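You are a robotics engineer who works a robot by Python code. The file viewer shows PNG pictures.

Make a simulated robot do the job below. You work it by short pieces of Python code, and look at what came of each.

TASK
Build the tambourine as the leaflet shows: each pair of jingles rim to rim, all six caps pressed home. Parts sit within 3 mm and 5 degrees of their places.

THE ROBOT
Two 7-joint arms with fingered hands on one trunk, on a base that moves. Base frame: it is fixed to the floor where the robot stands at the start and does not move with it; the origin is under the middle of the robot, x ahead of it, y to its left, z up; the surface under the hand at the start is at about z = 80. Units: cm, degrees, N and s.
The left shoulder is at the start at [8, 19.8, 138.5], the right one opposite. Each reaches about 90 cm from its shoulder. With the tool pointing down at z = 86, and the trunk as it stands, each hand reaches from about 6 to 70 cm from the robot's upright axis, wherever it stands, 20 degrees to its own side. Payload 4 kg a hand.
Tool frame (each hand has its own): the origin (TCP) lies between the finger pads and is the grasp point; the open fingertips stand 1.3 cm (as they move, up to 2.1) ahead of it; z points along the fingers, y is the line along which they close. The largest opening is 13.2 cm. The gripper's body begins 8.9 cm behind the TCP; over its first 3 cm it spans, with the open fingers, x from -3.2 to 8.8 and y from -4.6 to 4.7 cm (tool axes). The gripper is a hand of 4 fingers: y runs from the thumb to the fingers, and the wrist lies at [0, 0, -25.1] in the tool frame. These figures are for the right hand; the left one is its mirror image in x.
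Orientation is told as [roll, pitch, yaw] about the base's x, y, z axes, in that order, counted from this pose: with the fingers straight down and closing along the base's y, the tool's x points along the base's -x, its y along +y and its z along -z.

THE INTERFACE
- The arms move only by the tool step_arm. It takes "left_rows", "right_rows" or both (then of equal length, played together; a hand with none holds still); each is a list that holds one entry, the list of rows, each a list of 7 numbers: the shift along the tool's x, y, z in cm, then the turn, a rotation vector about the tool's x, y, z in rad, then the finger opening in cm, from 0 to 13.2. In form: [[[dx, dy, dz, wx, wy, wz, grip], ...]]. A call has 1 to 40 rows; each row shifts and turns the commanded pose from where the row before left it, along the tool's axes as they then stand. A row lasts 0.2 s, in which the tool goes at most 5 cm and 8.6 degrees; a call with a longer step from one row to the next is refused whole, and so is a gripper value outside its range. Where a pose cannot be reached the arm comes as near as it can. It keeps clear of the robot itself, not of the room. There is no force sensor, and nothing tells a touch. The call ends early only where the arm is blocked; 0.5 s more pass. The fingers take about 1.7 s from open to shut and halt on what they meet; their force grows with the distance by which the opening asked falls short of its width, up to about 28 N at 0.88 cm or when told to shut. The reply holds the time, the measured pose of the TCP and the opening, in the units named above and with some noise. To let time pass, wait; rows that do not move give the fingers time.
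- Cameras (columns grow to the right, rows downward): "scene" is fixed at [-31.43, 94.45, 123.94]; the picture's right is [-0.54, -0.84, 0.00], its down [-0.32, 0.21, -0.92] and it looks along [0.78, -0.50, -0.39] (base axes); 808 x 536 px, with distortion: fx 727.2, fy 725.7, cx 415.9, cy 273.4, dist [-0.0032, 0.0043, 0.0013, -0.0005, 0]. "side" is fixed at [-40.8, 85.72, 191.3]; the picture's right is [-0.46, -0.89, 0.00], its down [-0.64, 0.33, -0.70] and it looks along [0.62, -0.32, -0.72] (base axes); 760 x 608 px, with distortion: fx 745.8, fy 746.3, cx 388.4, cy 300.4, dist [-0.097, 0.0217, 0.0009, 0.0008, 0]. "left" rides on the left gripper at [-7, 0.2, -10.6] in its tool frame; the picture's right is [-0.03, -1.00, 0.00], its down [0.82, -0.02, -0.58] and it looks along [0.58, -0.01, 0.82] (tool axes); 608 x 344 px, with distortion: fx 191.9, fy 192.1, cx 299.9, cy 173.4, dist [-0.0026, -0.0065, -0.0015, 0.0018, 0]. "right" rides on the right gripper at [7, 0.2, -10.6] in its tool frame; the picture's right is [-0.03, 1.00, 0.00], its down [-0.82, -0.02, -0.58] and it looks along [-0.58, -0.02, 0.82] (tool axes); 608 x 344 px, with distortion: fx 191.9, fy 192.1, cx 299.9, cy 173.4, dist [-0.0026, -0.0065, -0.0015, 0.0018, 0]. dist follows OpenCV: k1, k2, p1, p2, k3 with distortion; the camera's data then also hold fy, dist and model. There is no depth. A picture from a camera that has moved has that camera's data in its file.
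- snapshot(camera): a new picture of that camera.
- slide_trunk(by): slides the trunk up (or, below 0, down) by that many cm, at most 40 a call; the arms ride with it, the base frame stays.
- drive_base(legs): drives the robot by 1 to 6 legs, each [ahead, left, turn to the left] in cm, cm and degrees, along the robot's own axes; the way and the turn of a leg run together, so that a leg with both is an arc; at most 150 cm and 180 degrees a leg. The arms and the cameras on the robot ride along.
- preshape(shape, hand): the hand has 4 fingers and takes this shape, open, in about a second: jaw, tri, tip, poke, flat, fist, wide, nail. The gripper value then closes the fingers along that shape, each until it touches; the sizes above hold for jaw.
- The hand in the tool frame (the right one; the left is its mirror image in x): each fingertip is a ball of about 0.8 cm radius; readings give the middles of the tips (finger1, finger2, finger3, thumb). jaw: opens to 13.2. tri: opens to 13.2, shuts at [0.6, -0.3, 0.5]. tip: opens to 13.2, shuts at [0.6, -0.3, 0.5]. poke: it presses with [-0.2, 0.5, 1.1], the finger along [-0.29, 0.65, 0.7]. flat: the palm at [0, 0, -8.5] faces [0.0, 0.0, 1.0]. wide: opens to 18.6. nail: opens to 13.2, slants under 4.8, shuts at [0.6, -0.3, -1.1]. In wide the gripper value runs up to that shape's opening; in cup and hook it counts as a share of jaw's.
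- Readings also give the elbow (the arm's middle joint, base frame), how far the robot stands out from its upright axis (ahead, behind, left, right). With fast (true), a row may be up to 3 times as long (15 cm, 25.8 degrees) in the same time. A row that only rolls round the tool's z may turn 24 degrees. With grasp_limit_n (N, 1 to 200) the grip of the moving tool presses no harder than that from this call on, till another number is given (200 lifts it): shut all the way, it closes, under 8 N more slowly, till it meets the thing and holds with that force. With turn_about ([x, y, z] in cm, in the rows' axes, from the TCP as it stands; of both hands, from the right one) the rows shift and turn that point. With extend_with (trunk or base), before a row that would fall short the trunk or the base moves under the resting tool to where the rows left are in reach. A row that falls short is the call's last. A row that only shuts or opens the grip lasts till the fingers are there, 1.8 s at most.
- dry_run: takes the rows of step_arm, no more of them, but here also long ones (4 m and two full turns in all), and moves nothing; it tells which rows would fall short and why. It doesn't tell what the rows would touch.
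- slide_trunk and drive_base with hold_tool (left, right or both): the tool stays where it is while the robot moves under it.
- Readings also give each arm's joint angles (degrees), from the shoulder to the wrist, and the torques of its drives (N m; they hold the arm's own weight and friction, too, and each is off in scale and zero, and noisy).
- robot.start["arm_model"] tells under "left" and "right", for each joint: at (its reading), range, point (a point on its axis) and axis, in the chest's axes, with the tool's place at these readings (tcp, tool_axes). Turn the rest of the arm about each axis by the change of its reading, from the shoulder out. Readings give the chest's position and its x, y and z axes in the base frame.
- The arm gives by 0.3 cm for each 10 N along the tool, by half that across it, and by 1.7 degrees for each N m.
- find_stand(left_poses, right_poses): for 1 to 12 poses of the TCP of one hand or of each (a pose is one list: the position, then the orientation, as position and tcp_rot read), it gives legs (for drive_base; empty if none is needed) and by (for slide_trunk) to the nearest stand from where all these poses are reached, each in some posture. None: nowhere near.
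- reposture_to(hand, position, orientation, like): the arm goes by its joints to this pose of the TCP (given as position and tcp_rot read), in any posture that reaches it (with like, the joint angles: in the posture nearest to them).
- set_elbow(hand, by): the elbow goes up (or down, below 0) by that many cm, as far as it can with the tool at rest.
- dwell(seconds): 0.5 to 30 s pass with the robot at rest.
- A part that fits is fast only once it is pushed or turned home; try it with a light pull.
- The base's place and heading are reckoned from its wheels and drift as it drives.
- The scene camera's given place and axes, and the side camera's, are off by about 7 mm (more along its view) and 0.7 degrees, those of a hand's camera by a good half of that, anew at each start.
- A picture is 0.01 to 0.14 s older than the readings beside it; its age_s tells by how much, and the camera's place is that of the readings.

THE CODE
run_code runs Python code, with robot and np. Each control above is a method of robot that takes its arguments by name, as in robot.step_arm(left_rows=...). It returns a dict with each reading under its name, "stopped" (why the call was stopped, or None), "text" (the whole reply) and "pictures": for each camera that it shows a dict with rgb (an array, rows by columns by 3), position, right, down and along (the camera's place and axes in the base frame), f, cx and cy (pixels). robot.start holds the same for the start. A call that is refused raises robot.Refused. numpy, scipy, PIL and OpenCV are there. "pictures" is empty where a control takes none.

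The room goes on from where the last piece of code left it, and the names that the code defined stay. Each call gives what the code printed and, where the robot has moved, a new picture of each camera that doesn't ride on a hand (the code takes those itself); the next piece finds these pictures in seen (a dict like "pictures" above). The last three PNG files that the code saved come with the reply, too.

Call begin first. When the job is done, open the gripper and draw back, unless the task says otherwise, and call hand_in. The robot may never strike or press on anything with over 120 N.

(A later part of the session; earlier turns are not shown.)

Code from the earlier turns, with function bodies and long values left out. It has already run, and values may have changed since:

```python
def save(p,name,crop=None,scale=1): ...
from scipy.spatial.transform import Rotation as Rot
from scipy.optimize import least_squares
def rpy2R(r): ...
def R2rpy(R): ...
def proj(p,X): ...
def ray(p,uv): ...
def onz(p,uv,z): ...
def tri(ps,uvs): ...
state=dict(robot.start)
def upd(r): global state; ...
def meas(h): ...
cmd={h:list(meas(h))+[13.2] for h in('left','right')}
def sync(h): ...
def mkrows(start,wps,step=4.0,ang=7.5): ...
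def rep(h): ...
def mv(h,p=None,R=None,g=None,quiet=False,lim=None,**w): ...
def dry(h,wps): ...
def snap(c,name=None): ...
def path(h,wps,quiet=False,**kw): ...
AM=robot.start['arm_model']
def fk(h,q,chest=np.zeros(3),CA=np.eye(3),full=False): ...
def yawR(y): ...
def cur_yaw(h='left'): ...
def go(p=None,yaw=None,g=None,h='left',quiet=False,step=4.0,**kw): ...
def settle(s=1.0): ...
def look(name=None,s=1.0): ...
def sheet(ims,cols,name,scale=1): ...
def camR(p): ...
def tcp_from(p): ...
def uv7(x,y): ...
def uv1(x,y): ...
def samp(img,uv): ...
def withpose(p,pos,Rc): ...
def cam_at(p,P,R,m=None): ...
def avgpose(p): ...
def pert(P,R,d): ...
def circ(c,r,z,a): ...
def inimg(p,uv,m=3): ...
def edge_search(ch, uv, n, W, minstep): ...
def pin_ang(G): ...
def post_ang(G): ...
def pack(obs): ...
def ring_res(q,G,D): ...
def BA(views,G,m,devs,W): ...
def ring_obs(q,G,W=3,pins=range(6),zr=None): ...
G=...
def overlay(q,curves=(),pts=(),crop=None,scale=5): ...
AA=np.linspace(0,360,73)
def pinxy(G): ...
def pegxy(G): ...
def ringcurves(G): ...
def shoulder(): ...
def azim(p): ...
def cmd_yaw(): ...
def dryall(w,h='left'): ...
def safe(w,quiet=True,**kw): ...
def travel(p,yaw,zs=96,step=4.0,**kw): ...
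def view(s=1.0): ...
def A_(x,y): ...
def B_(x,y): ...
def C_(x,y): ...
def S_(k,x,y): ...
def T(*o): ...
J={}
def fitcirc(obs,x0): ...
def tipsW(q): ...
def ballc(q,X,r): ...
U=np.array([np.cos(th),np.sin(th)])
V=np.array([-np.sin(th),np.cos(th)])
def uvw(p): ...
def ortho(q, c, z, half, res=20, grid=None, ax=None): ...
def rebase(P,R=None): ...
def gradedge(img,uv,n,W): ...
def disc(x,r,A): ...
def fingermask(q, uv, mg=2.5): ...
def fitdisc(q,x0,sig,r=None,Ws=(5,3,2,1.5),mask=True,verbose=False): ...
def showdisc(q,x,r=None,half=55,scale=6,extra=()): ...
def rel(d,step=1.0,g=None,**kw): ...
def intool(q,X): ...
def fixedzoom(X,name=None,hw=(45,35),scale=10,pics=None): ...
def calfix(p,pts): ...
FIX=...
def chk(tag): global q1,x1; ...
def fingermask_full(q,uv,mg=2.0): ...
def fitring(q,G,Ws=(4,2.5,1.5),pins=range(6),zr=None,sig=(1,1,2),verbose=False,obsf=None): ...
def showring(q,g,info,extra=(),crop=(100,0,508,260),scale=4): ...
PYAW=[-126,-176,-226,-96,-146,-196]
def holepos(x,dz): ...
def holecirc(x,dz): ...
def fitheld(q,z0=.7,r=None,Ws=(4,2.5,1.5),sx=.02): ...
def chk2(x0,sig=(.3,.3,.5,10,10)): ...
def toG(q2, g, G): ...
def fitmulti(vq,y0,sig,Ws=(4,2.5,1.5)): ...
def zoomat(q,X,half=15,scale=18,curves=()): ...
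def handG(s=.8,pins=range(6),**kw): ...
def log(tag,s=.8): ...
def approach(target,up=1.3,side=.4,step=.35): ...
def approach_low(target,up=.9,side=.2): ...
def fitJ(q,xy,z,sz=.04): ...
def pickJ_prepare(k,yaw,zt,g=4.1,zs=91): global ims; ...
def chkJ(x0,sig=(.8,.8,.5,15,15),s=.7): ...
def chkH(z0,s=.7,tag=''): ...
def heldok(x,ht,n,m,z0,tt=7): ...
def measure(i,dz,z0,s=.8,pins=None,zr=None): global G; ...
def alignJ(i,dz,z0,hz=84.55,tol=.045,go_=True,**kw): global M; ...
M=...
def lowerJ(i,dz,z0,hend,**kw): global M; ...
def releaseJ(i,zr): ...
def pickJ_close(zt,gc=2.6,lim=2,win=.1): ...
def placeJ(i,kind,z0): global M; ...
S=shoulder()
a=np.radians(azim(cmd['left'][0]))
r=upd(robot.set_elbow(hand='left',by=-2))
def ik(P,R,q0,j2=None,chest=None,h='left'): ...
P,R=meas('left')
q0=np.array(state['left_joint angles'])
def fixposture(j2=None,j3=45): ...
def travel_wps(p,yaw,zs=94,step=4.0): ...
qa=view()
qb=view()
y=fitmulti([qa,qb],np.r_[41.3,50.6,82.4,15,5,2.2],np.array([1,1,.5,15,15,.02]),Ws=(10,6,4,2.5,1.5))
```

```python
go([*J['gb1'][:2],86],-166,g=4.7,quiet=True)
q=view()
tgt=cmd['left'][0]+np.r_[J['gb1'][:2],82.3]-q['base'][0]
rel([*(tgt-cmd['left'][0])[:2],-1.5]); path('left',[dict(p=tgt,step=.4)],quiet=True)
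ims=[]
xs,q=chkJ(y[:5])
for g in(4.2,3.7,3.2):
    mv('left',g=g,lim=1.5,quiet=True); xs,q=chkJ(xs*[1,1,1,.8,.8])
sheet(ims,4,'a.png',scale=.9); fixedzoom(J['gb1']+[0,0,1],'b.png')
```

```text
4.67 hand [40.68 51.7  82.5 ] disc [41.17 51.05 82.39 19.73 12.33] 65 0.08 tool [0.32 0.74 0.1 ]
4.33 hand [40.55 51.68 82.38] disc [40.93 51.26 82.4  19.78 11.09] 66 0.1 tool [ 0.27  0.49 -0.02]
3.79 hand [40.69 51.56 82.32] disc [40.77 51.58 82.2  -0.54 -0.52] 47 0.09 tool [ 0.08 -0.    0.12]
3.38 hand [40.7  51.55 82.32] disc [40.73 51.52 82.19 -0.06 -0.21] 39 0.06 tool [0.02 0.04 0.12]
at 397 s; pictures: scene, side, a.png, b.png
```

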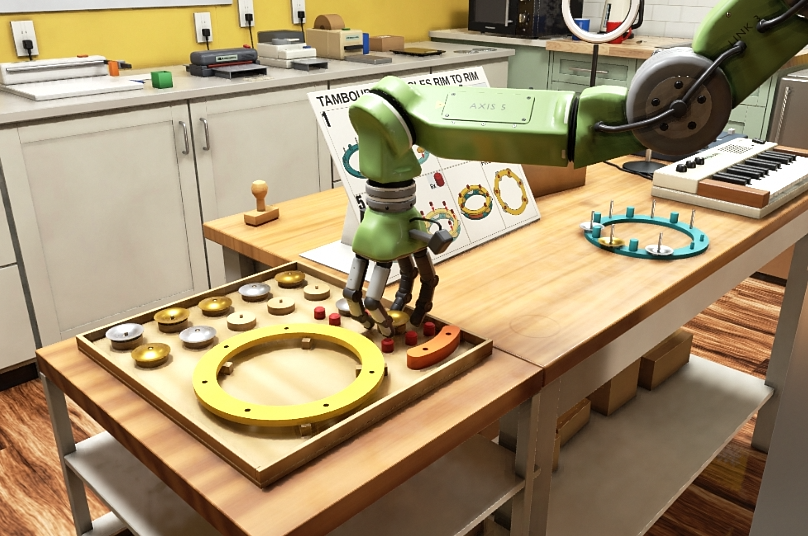

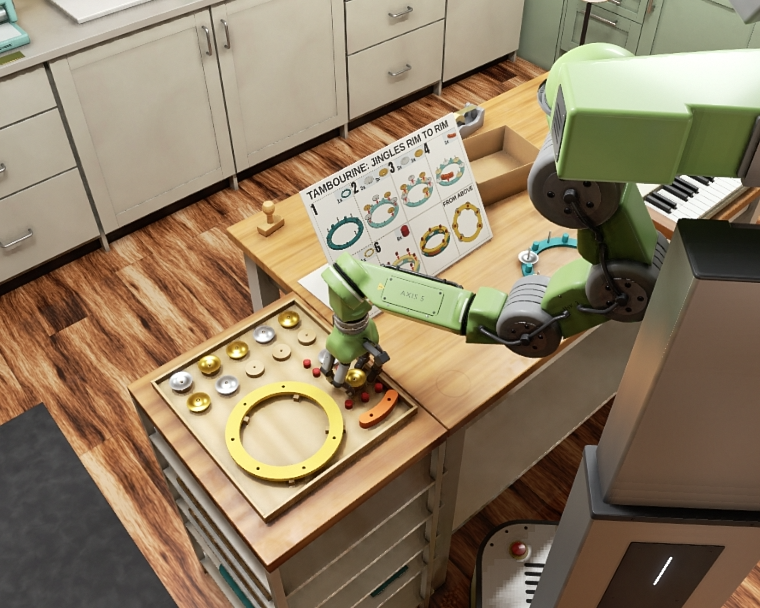

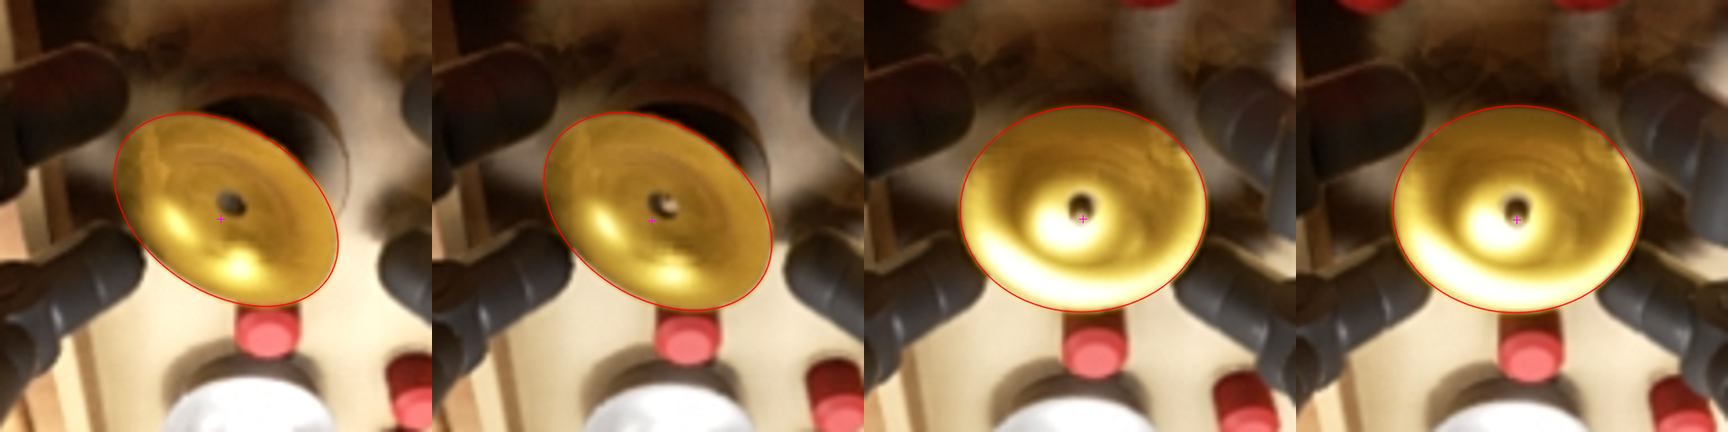

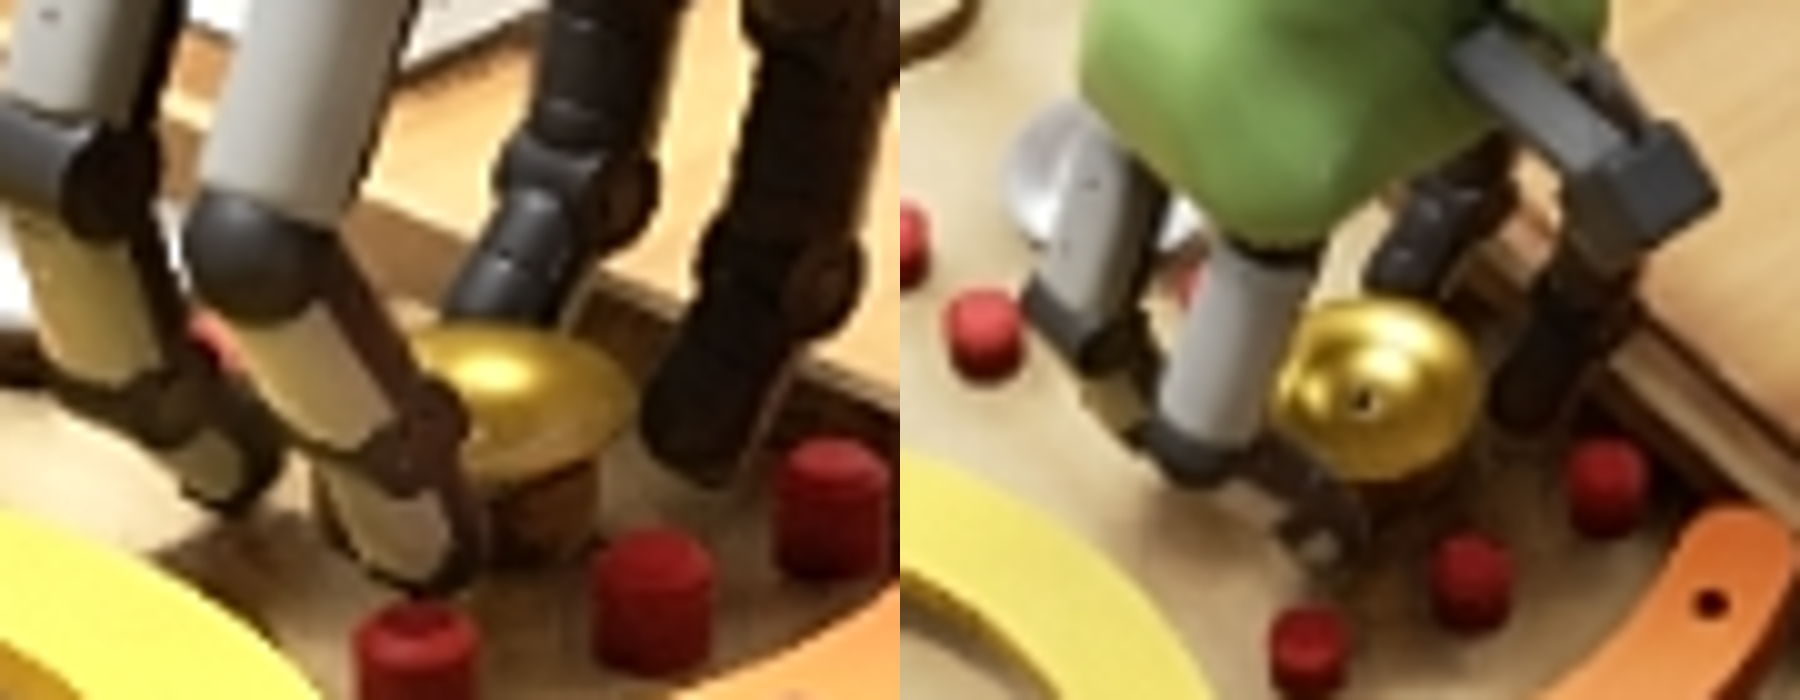

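```python
def settrunk(z):
    by=z-state['chest position'][2]
    by=float(np.clip(by,-40,state['trunk travel left (down, up)'][1]-.2))
    if abs(by)>1:
        r=upd(robot.slide_trunk(by=by,hold_tool='left')); sync('right')
        print(' trunk',state['chest position'][2],'hand err',meas('left')[0]-cmd['left'][0],state['left_joint angles'])
def trunk_for(p,zlow=82,D=60):
    r=np.linalg.norm(np.array(p[:2])-shoulder()); return min(139.5,zlow+25.1+np.sqrt(max(D*D-r*r,64)))
def placeJ(i,kind,z0):
    global M
    dz,hend,zr=(-.5,81.05,81.3) if kind=='b' else (.5,82.15,81.4)
    kw=dict(zr=(82.3,83.9))
    travel([*pinxy(G)[i],89],PYAW[i],zs=90,step=3)
    zt=trunk_for(pinxy(G)[i]); 
    if zt<state['chest position'][2]: settrunk(zt)
    path('left',[dict(p=[*pinxy(G)[i],84.55-dz+z0+1.6],step=1)],quiet=True)
    if not alignJ(i,dz,z0,go_=False,**kw): return False
    rel([0,0,-(M['h'][2]-83.6)],.2); M=measure(i,dz,z0,**kw); ims.append(M['im'])
    if not M['ok']: return False
    if not lowerJ(i,dz,z0,hend,**kw): return False
    releaseJ(i,zr); rel([0,0,3],2); settrunk(139.5); return True
ims=[]
mv('left',g=3.8,quiet=True); rel([0,0,.4],.2); xs,q=chkJ(xs)
z0=pickJ_close(.52); print(z0)
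if z0: print(placeJ(3,'b',z0))
sheet(ims,4,'a.png',scale=.9)
```

```text
3.93 hand [40.66 51.5  82.63] disc [40.64 51.5  82.16  0.27 -0.04] 48 0.08 tool [-0.02  0.    0.47]
closed 2.98 ytips 2.14 hand [40.66 51.5  82.62] held [0.02 0.04 0.45 2.2 ] tilt [ 0.94 -0.26] 32 0.05
lift.3 2.98 ytips 2.14 hand [40.78 51.47 82.86] held [0.02 0.04 0.45 2.19] tilt [ 0.61 -0.44] 34 0.07
lift1.3 2.74 ytips 2.13 hand [40.71 51.52 83.95] held [0.03 0.04 0.44 2.18] tilt [ 0.87 -3.33] 32 0.06
0.4498245881926895
 trunk 133.62 hand err [ 0.   -0.03  0.08] [-9.4, 22.6, 52.9, 15.6, 35.9, -110.9, 70.1]
 grip 2.81 held [0.02 0.08 0.48 2.21] tilt [-3.23  0.14] 22 0.1 | hole z 86.2 pin-hole [ 0.05 -0.21] | ring [ 0.02 -0.14  0.07  0.01] sd [0.01 0.01 0.11] 0.07
 grip 2.82 held [0.02 0.09 0.3  2.18] tilt [ 4.26 -3.  ] 25 0.12 | hole z 84.87 pin-hole [-0.05 -0.01] | ring [ 0.12 -0.09  0.02 -0.01] sd [0.01 0.01 0.11] 0.05
 grip 2.87 held [0.02 0.09 0.44 2.21] tilt [-1.96 -0.27] 22 0.07 | hole z 84.53 pin-hole [-0.07  0.  ] | ring [ 0.03 -0.18  0.03 -0.06] sd [0.01 0.01 0.11] 0.09
 grip 2.87 held [0.02 0.09 0.47 2.21] tilt [-2.11  0.25] 27 0.08 | hole z 84.48 pin-hole [0.01 0.13] | ring [ 0.07 -0.17  0.06  0.02] sd [0.01 0.01 0.11] 0.06
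 grip 2.87 held [0.02 0.06 0.52 2.2 ] tilt [-1.22  1.39] 20 0.12 | hole z 84.55 pin-hole [-0.01 -0.05] | ring [ 0.11 -0.15 -0.04 -0.09] sd [0.01 0.01 0.1 ] 0.08
 grip 2.87 held [0.02 0.09 0.43 2.2 ] tilt [-1.58  0.04] 22 0.07 | hole z 84.66 pin-hole [-0.   -0.03] | ring [ 0.09 -0.12 -0.04  0.05] sd [0.01 0.01 0.1 ] 0.08
 grip 2.87 held [0.02 0.1  0.45 2.23] tilt [-1.95 -0.5 ] 20 0.08 | hole z 83.6 pin-hole [-0.05  0.07] | ring [ 0.15 -0.15  0.02  0.01] sd [0.02 0.01 0.11] 0.07
 grip 2.87 held [0.02 0.09 0.28 2.21] tilt [ 4.   -1.39] 22 0.09 | hole z 82.48 pin-hole [-0.02  0.03] | ring [ 0.17 -0.06  0.52 -0.03] sd [0.02 0.01 0.12] 0.06
 grip 2.82 held [0.02 0.05 0.29 2.23] tilt [ 3.19 -0.69] 17 0.11 | hole z 81.02 pin-hole [0.07 0.07] | ring [ 0.24 -0.13  0.4  -0.04] sd [0.01 0.01 0.11] 0.07
False
at 434 s; pictures: scene, side, a.png
```

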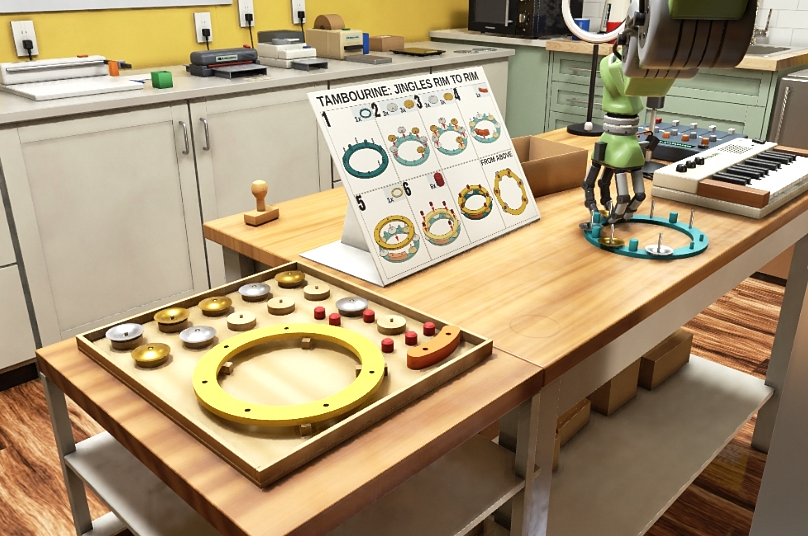

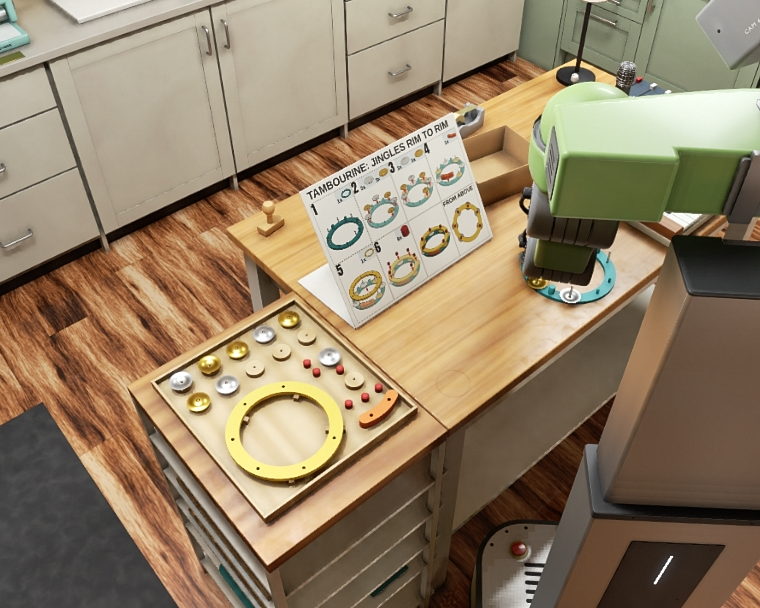

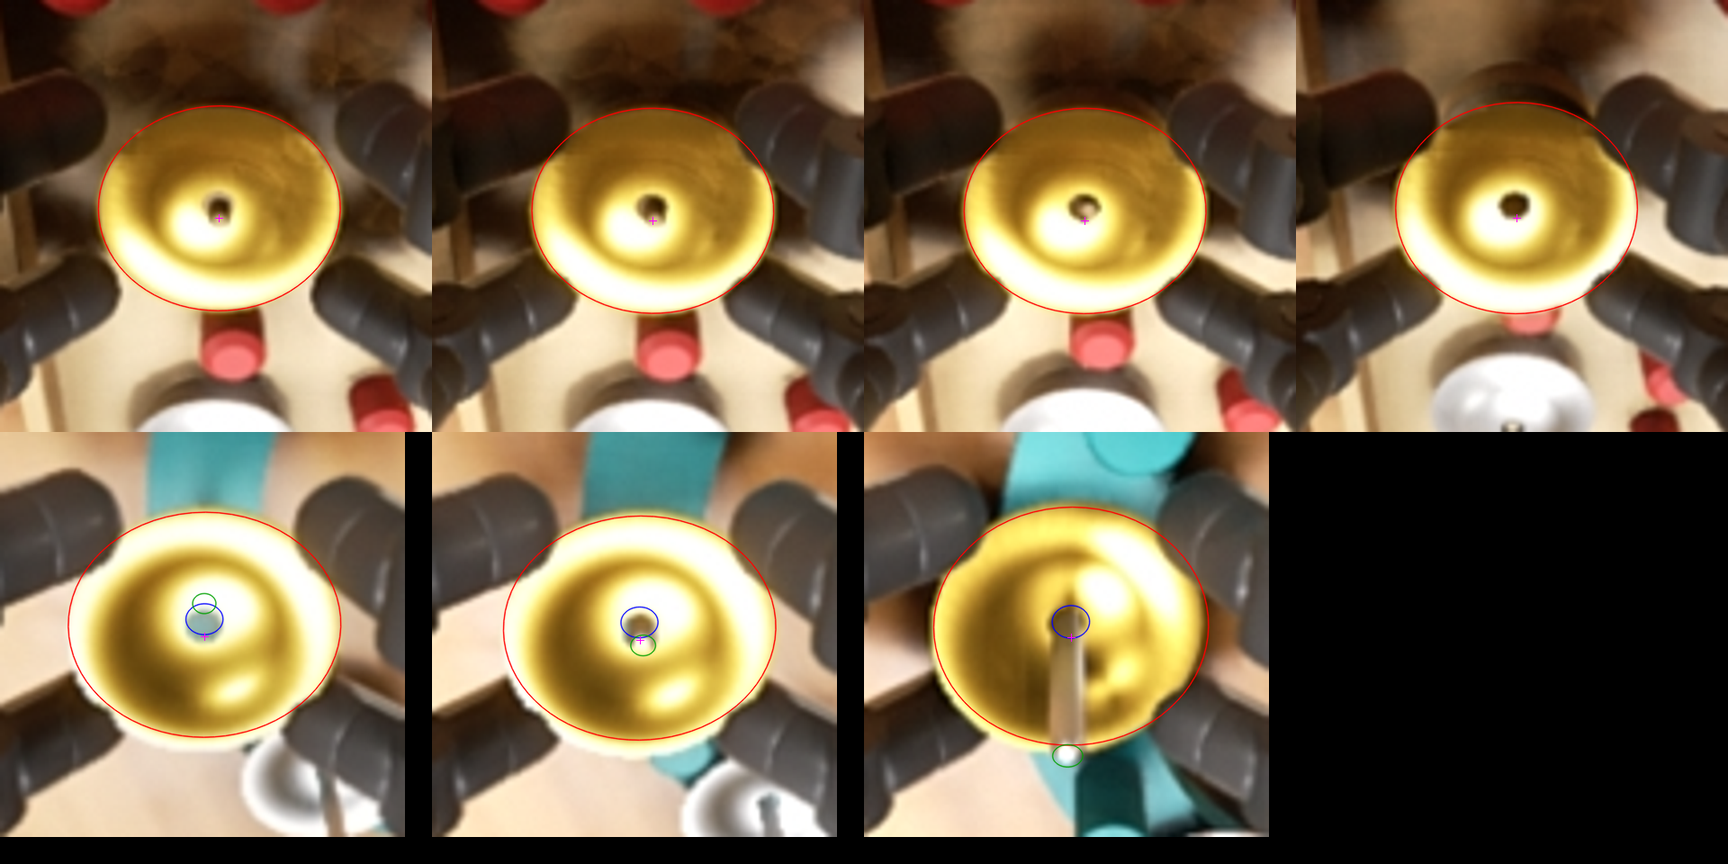

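```python
ims=[]
releaseJ(3,81.3); rel([0,0,3],2); settrunk(139.5)
def updG(n=1,pins=range(6)):
    q=view(.8); q2,g,info=fitring(q,G,pins=pins,zr=(82.3,83.9),verbose=True); G['c']=g['c'];G['a']=g['a']; return q2,g,info
travel([*(G['c']+[-1,0]),90],-166,zs=90); mv('left',g=10,quiet=True)
q2,g,info=updG(); save(showring(q2,g,info,crop=(150,0,450,240)),'b.png')
sheet(ims,1,'a.png')
print(G['c'],G['a'])
```

```text
placed 3 [-0.04 -0.  ] [81.19  1.8  -0.51] 77 0.06
 trunk 138.65 hand err [ 0.09 -0.07  0.06] [-9.5, 25.4, 45.4, 14.1, 31.9, -102.4, 66.1]
ring [ 0.05 -0.02  0.1   0.05  0.01  0.01] sd [0.01 0.02 0.08 0.01 0.07 0.07] {'Riw': 43, 'pin': 20, 'Roo': 51} 0.061
[48.25 -3.95] 19.57058691843539
at 445 s; pictures: scene, side, b.png, a.png
```

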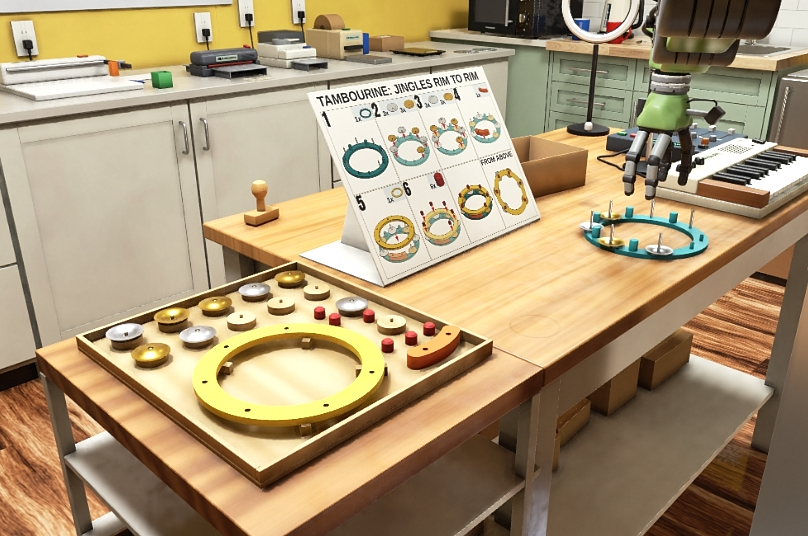

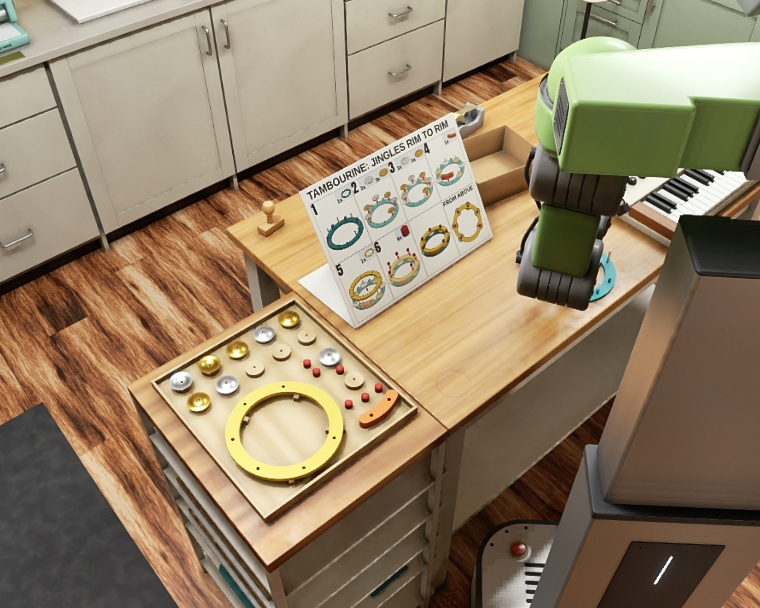

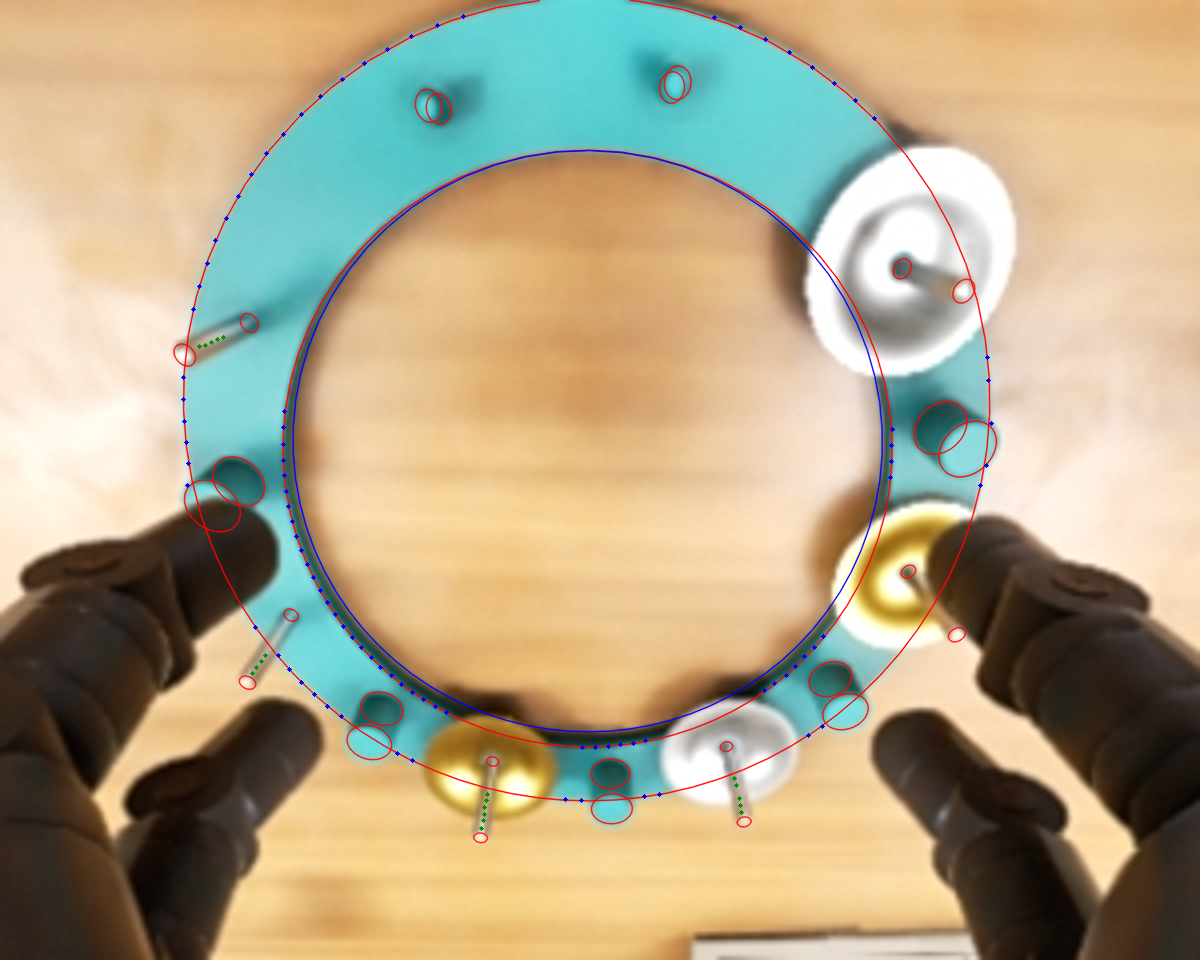

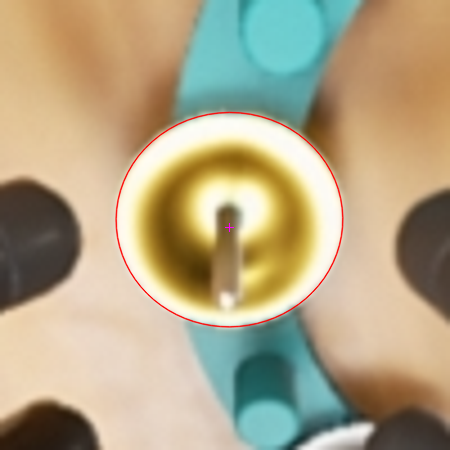

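```python
s=seen['side']; q=withpose(s,FIX['side']['position'],camR(FIX['side']))
def line(u,z,v0=-20,v1=75): return np.array([np.r_[u*U+v*V,z] for v in np.linspace(v0,v1,30)])
def vline(u,v): return np.array([np.r_[u*U+v*V,z] for z in np.linspace(0,80,9)])
bx=np.array(state['robot x, y, heading'])
def basepoly(b,z):
    pts=[]
    for sx,sy,a0 in((1,1,0),(-1,1,90),(-1,-1,180),(1,-1,270)):
        for a in np.radians(a0+np.linspace(0,90,7)): pts.append([13*sx+12*np.cos(a),13*sy+12*np.sin(a)])
    pts=np.array(pts+pts[:1]); c,s_=np.cos(np.radians(b[2])),np.sin(np.radians(b[2]))
    return np.c_[pts@np.array([[c,s_],[-s_,c]])+b[:2],np.full(len(pts),z)]
save(overlay(q,[line(32.7,80),(line(32.7,0),1),(line(36,0),2),(line(36,20),2),vline(36,35),(basepoly(bx,21),3)],crop=(250,380,650,608),scale=4),'a.png')
print(uvw(basepoly(bx,0)).max(0))
```

```text
[33.91 47.46]
at 445 s; pictures: a.png
```

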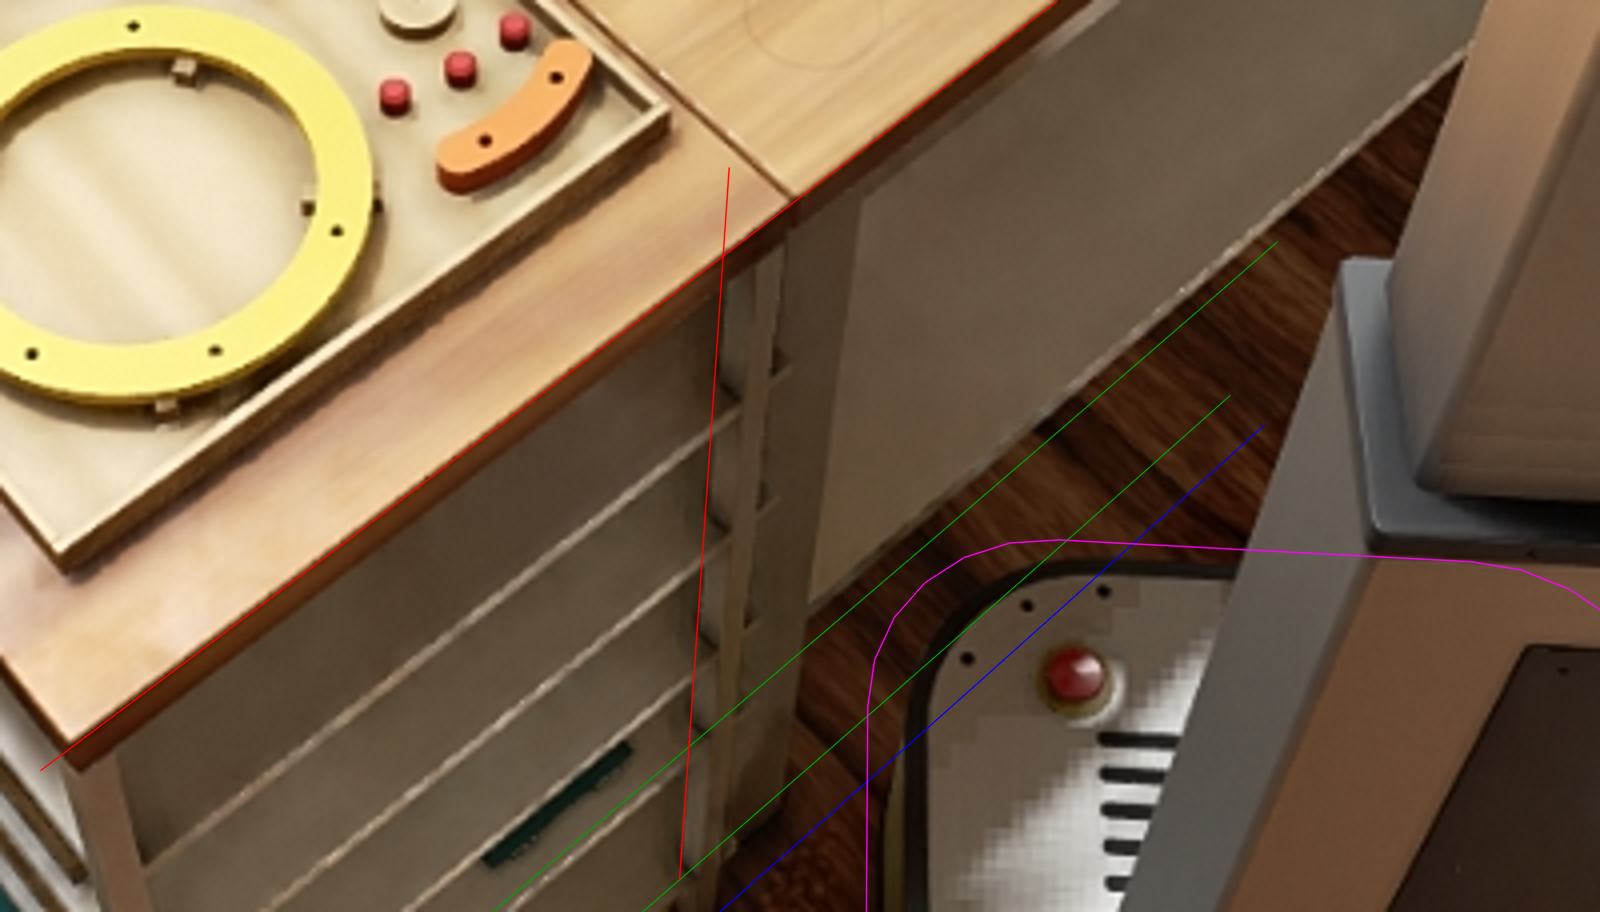

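```python
def fitheld(q,z0=.6,r=None,Ws=(6,4,2.5,1.5),sx=.025):
    P,R=q['base']; img=255*(q['rgb']/255.)**1.6; A=np.arange(0,360,4.)
    y0=np.array([.02,0,z0,0,0,2.21]); sig=np.array([sx,.15,.3,6,6,.025]); best=None
    def X(y): return np.r_[P+R@y[:3],y[3:5]]
    for t0 in((0,0),(8,0),(-8,0),(0,8),(0,-8)):
        y=y0.copy(); y[3:5]=t0
        for W in Ws:
            uv=proj(q,disc(X(y),y[5],A)); T_=proj(q,disc(X(y),y[5],A+.5))-uv; T_/=np.linalg.norm(T_,axis=1,keepdims=True); n=np.stack([T_[:,1],-T_[:,0]],1)
            off,ok,b=gradedge(img,uv,n,W); e=uv+off[:,None]*n; fm=fingermask(q,uv); ok&=fm
            def f(v):
                a=((proj(q,disc(X(v),v[5],A[ok]))-e[ok])*n[ok]).sum(1)/.3
                return np.r_[np.sign(a)*np.sqrt(np.log1p(a*a)),(v-y0)/sig]
            y=least_squares(f,y).x
        res=((proj(q,disc(X(y),y[5],A[ok]))-e[ok])*n[ok]).sum(1)
        inl=int((abs(res)<.35).sum())
        if best is None or inl>best[2]: best=(X(y),np.r_[y[:3],y[5]],inl,float(np.median(abs(res))) if len(res) else 9.)
        if best[2]>=.8*fm.sum(): break
    return best
print(fitheld(M['q'],.45))
def heldok(x,ht,n,m,z0,tt=7): return n>=22 and m<.25 and np.abs(x[3:]).max()<tt and abs(ht[2]-z0)<.2
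def viapt(p,r=47,z=92):
    S=shoulder(); a=np.radians(azim(p)); return np.array([S[0]+r*np.cos(a),S[1]+r*np.sin(a),z])
def pickJ(k,yaw,zt,D=61.3,g=4.1,**kw):
    mv('left',g=g,quiet=True)
    tz=trunk_for(J[k],D=D); low=tz<state['chest position'][2]-1
    if low: travel(viapt(J[k]),yaw,zs=92); settrunk(tz)
    q,x=pickJ_prepare(k,yaw,zt,g=g,zs=90); print(' joints',state['left_joint angles'],state['left_elbow'])
    z0=pickJ_close(zt,win=.075,**kw)
    if z0 and low: safe([dict(p=cmd['left'][0]+[0,0,3],step=2),dict(p=viapt(J[k]),step=3)]); settrunk(139.5)
    return z0
z0=pickJ('gb3',-166,.58); print(z0)
sheet(ims,4,'a.png',scale=.9)
```

```text
(array([57.53, -4.96, 81.5 ,  9.37, -6.81]), array([0.03, 0.1 , 0.3 , 2.17]), 26, 0.07378773462508346)
 trunk 133.07 hand err [ 0.11 -0.17  0.29] [78.7, -1.6, 67.3, 40.0, 49.6, -134.0, -74.2]
gb3 hover fit [56.28 74.89 82.07 -0.04 -0.13] 62 0.09 prior [56.17 75.04 81.6 ] hand [56.4  75.03 86.14]
 low fit [56.3  74.98 82.02  0.01  0.2 ] 59 0.09 tool [ 0.15 -0.13  0.78] hand [56.19 74.82 82.81] e [ 0.11  0.16 -0.16]
 low fit [56.27 74.94 82.03  0.06 -0.05] 54 0.11 tool [ 0.16 -0.06  0.64] hand [56.13 74.84 82.67] e [ 0.14  0.1  -0.03]
['left hand out of reach, approached as far as the arm can: row 5 (row 5: the arm is stretched; short by 0.4 cm and 0.0 degrees)', "left joints allow a turn about the tool's z of: [70.0, -270.0]"]
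Traceback (most recent call last):
  File "code48", line 20, in pickJ_prepare
    approach_low(tgt); q=view(.8); x,n,m=fitJ(q,x,zr); ht=intool(q,x[:3]); P,R=q['base']
    ~~~~~~~~~~~~^^^^^
  File "code48", line 6, in approach_low
    def approach_low(target,up=.9,side=.2): return approach(target,up,side,.3)
                                                   ~~~~~~~~^^^^^^^^^^^^^^^^^^^
  File "code48", line 5, in approach
    return path('left',w,quiet=True)
  File "code6", line 11, in path
    print(extra); sync(h); cmd[h][2]=end[2]; raise RuntimeError('stopped/short')
                                             ^^^^^^^^^^^^^^^^^^^^^^^^^^^^^^^^^^^
RuntimeError: stopped/short
at 466 s; pictures: scene, side
```

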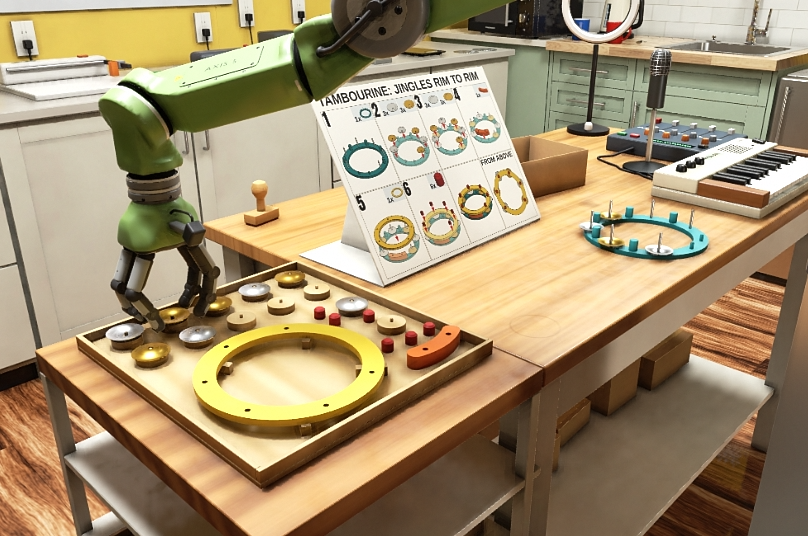

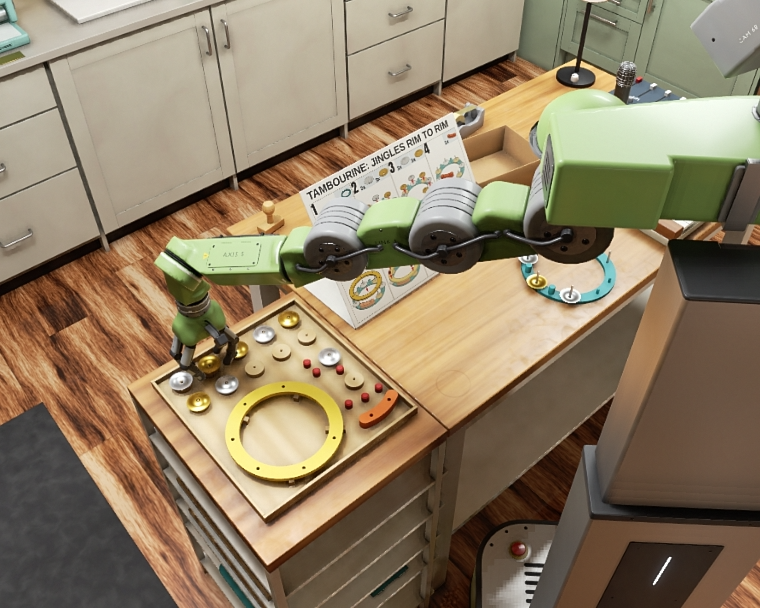

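```python
rep('left'); print(state['chest position'],state['trunk travel left (down, up)'])
cmd['left'][1]=yawR(-166)
rel([0,0,4],1); rel([-2,-2,1],1); rep('left')
r=upd(robot.slide_trunk(by=-8,hold_tool='left')); print(r['text'])
```

```text
left t 465.9 p [56.23 74.9  82.98] rpy [-0.2, 0.0, -166.1] err [0. 0. 0.] rot [0. 0. 0.] grip 4.05 q [78.8, 66.9, -9.8, 17.4, 25.8, -88.6, -97.8]
[-0.98, 17.68, 132.63] [-73.8, 10.2]
left t 468.3 p [54.26 72.86 87.95] rpy [-0.4, 0.0, -166.1] err [ 0.03 -0.04 -0.03] rot [ 0.39  0.1  -0.1 ] grip 4.05 q [78.9, 42.7, 5.3, 50.1, 41.2, -121.0, -82.5]
time_s: 470.1
left_position: [54.25, 72.87, 87.96]
left_tcp_rot: [-0.4, 0.0, -166.1]
left_grip_width: 4.05
left_shape: jaw
left_fingertips: [[-1.73, 2.78, 0.51], [1.76, 2.71, 0.56], [1.83, -2.8, 0.55], [-1.8, -2.78, 0.5]]
left_joint angles: [78.9, 43.1, 10.0, 56.6, 54.5, -141.0, -69.4]
left_joint torques: [0.09, 22.73, 13.41, 5.1, -0.14, 0.02, -0.06]
left_elbow: [33.99, 50.61, 106.48]
right_position: [11.85, -38.85, 89.85]
right_tcp_rot: [-0.4, 0.2, -61.0]
right_grip_width: 13.18
right_shape: jaw
right_fingertips: [[1.8, 7.43, 0.56], [-1.87, 7.36, 0.5], [-1.83, -7.43, 0.54], [1.82, -7.39, 0.5]]
right_joint angles: [34.3, -20.2, 77.3, 60.7, 106.0, 163.3, 12.0]
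right_joint torques: [0.0, 8.79, 15.75, 5.27, -0.07, -0.02, 0.07]
right_elbow: [-0.31, -12.72, 103.88]
trunk travel left (down, up): [-66.4, 17.6]
robot x, y, heading: [-0.74, 17.42, -31.1]
stands out: [46.6, 27.5, 82.5, 50.1]
chest position: [-1.06, 17.62, 125.99]
chest axes: [[0.8575, -0.5145, -0.0011], [0.5145, 0.8575, -0.0013], [0.0016, 0.0006, 1.0]]
at 470 s; pictures: scene, side
```

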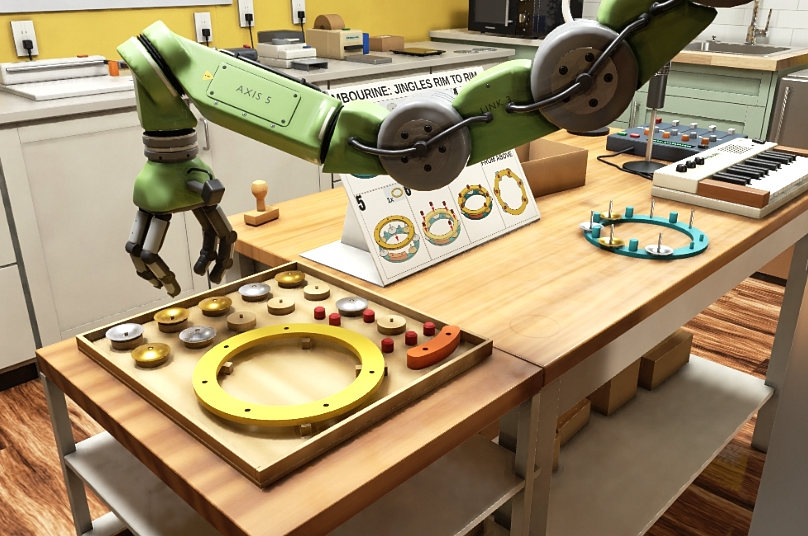

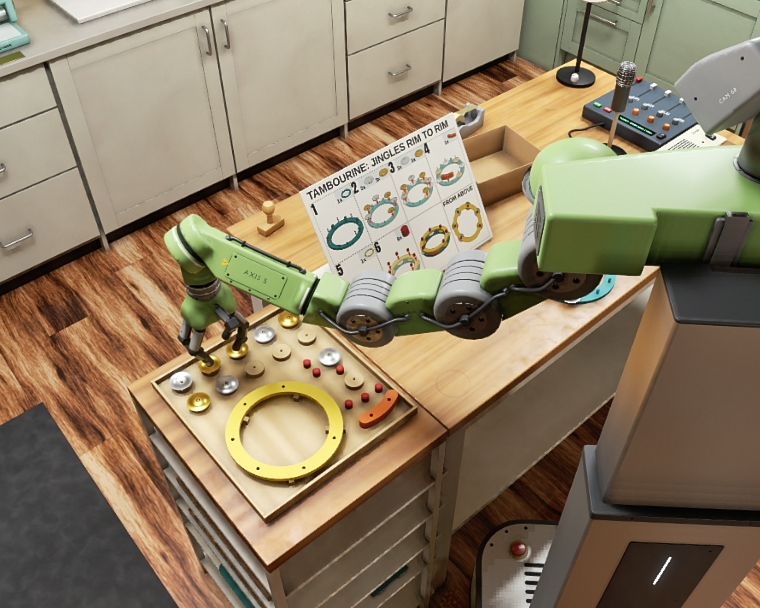

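```python
sync('right'); settrunk(123)
J['gb3']=np.array([56.28,74.94,81.6])
q,x=pickJ_prepare('gb3',-166,.58,zs=87.5); print(' joints',state['left_joint angles'],state['left_elbow'],state['chest position'])
z0=pickJ_close(.58,win=.075); print(z0)
sheet(ims,4,'a.png',scale=.9)
```

```text
trunk 123.08 hand err [ 0.02 -0.04 -0.06] [78.9, 43.9, 11.7, 57.8, 60.7, -148.9, -63.2]
gb3 hover fit [56.31 75.11 82.04 -0.03 -0.07] 59 0.09 prior [56.28 74.94 81.6 ] hand [56.33 75.13 86.04]
 low fit [56.27 74.97 82.05  0.09  0.11] 54 0.09 tool [-0.07  0.05  0.63] hand [56.33 75.03 82.68] e [-0.06 -0.06 -0.02]
 joints [78.7, 54.9, -2.0, 47.1, 43.1, -124.1, -80.6] [35.62, 52.01, 106.22] [-1.08, 17.79, 123.11]
closed 2.81 ytips 2.12 hand [56.32 75.03 82.68] held [0.02 0.04 0.63 2.2 ] tilt [0.89 0.95] 29 0.06
lift.3 2.8 ytips 2.12 hand [56.33 74.93 82.85] held [0.03 0.04 0.63 2.19] tilt [1.63 0.47] 27 0.08
lift1.3 2.8 ytips 2.12 hand [56.27 75.12 84.02] held [0.02 0.04 0.59 2.22] tilt [0.59 0.16] 35 0.12
0.6283054463471495
at 482 s; pictures: scene, side, a.png
```

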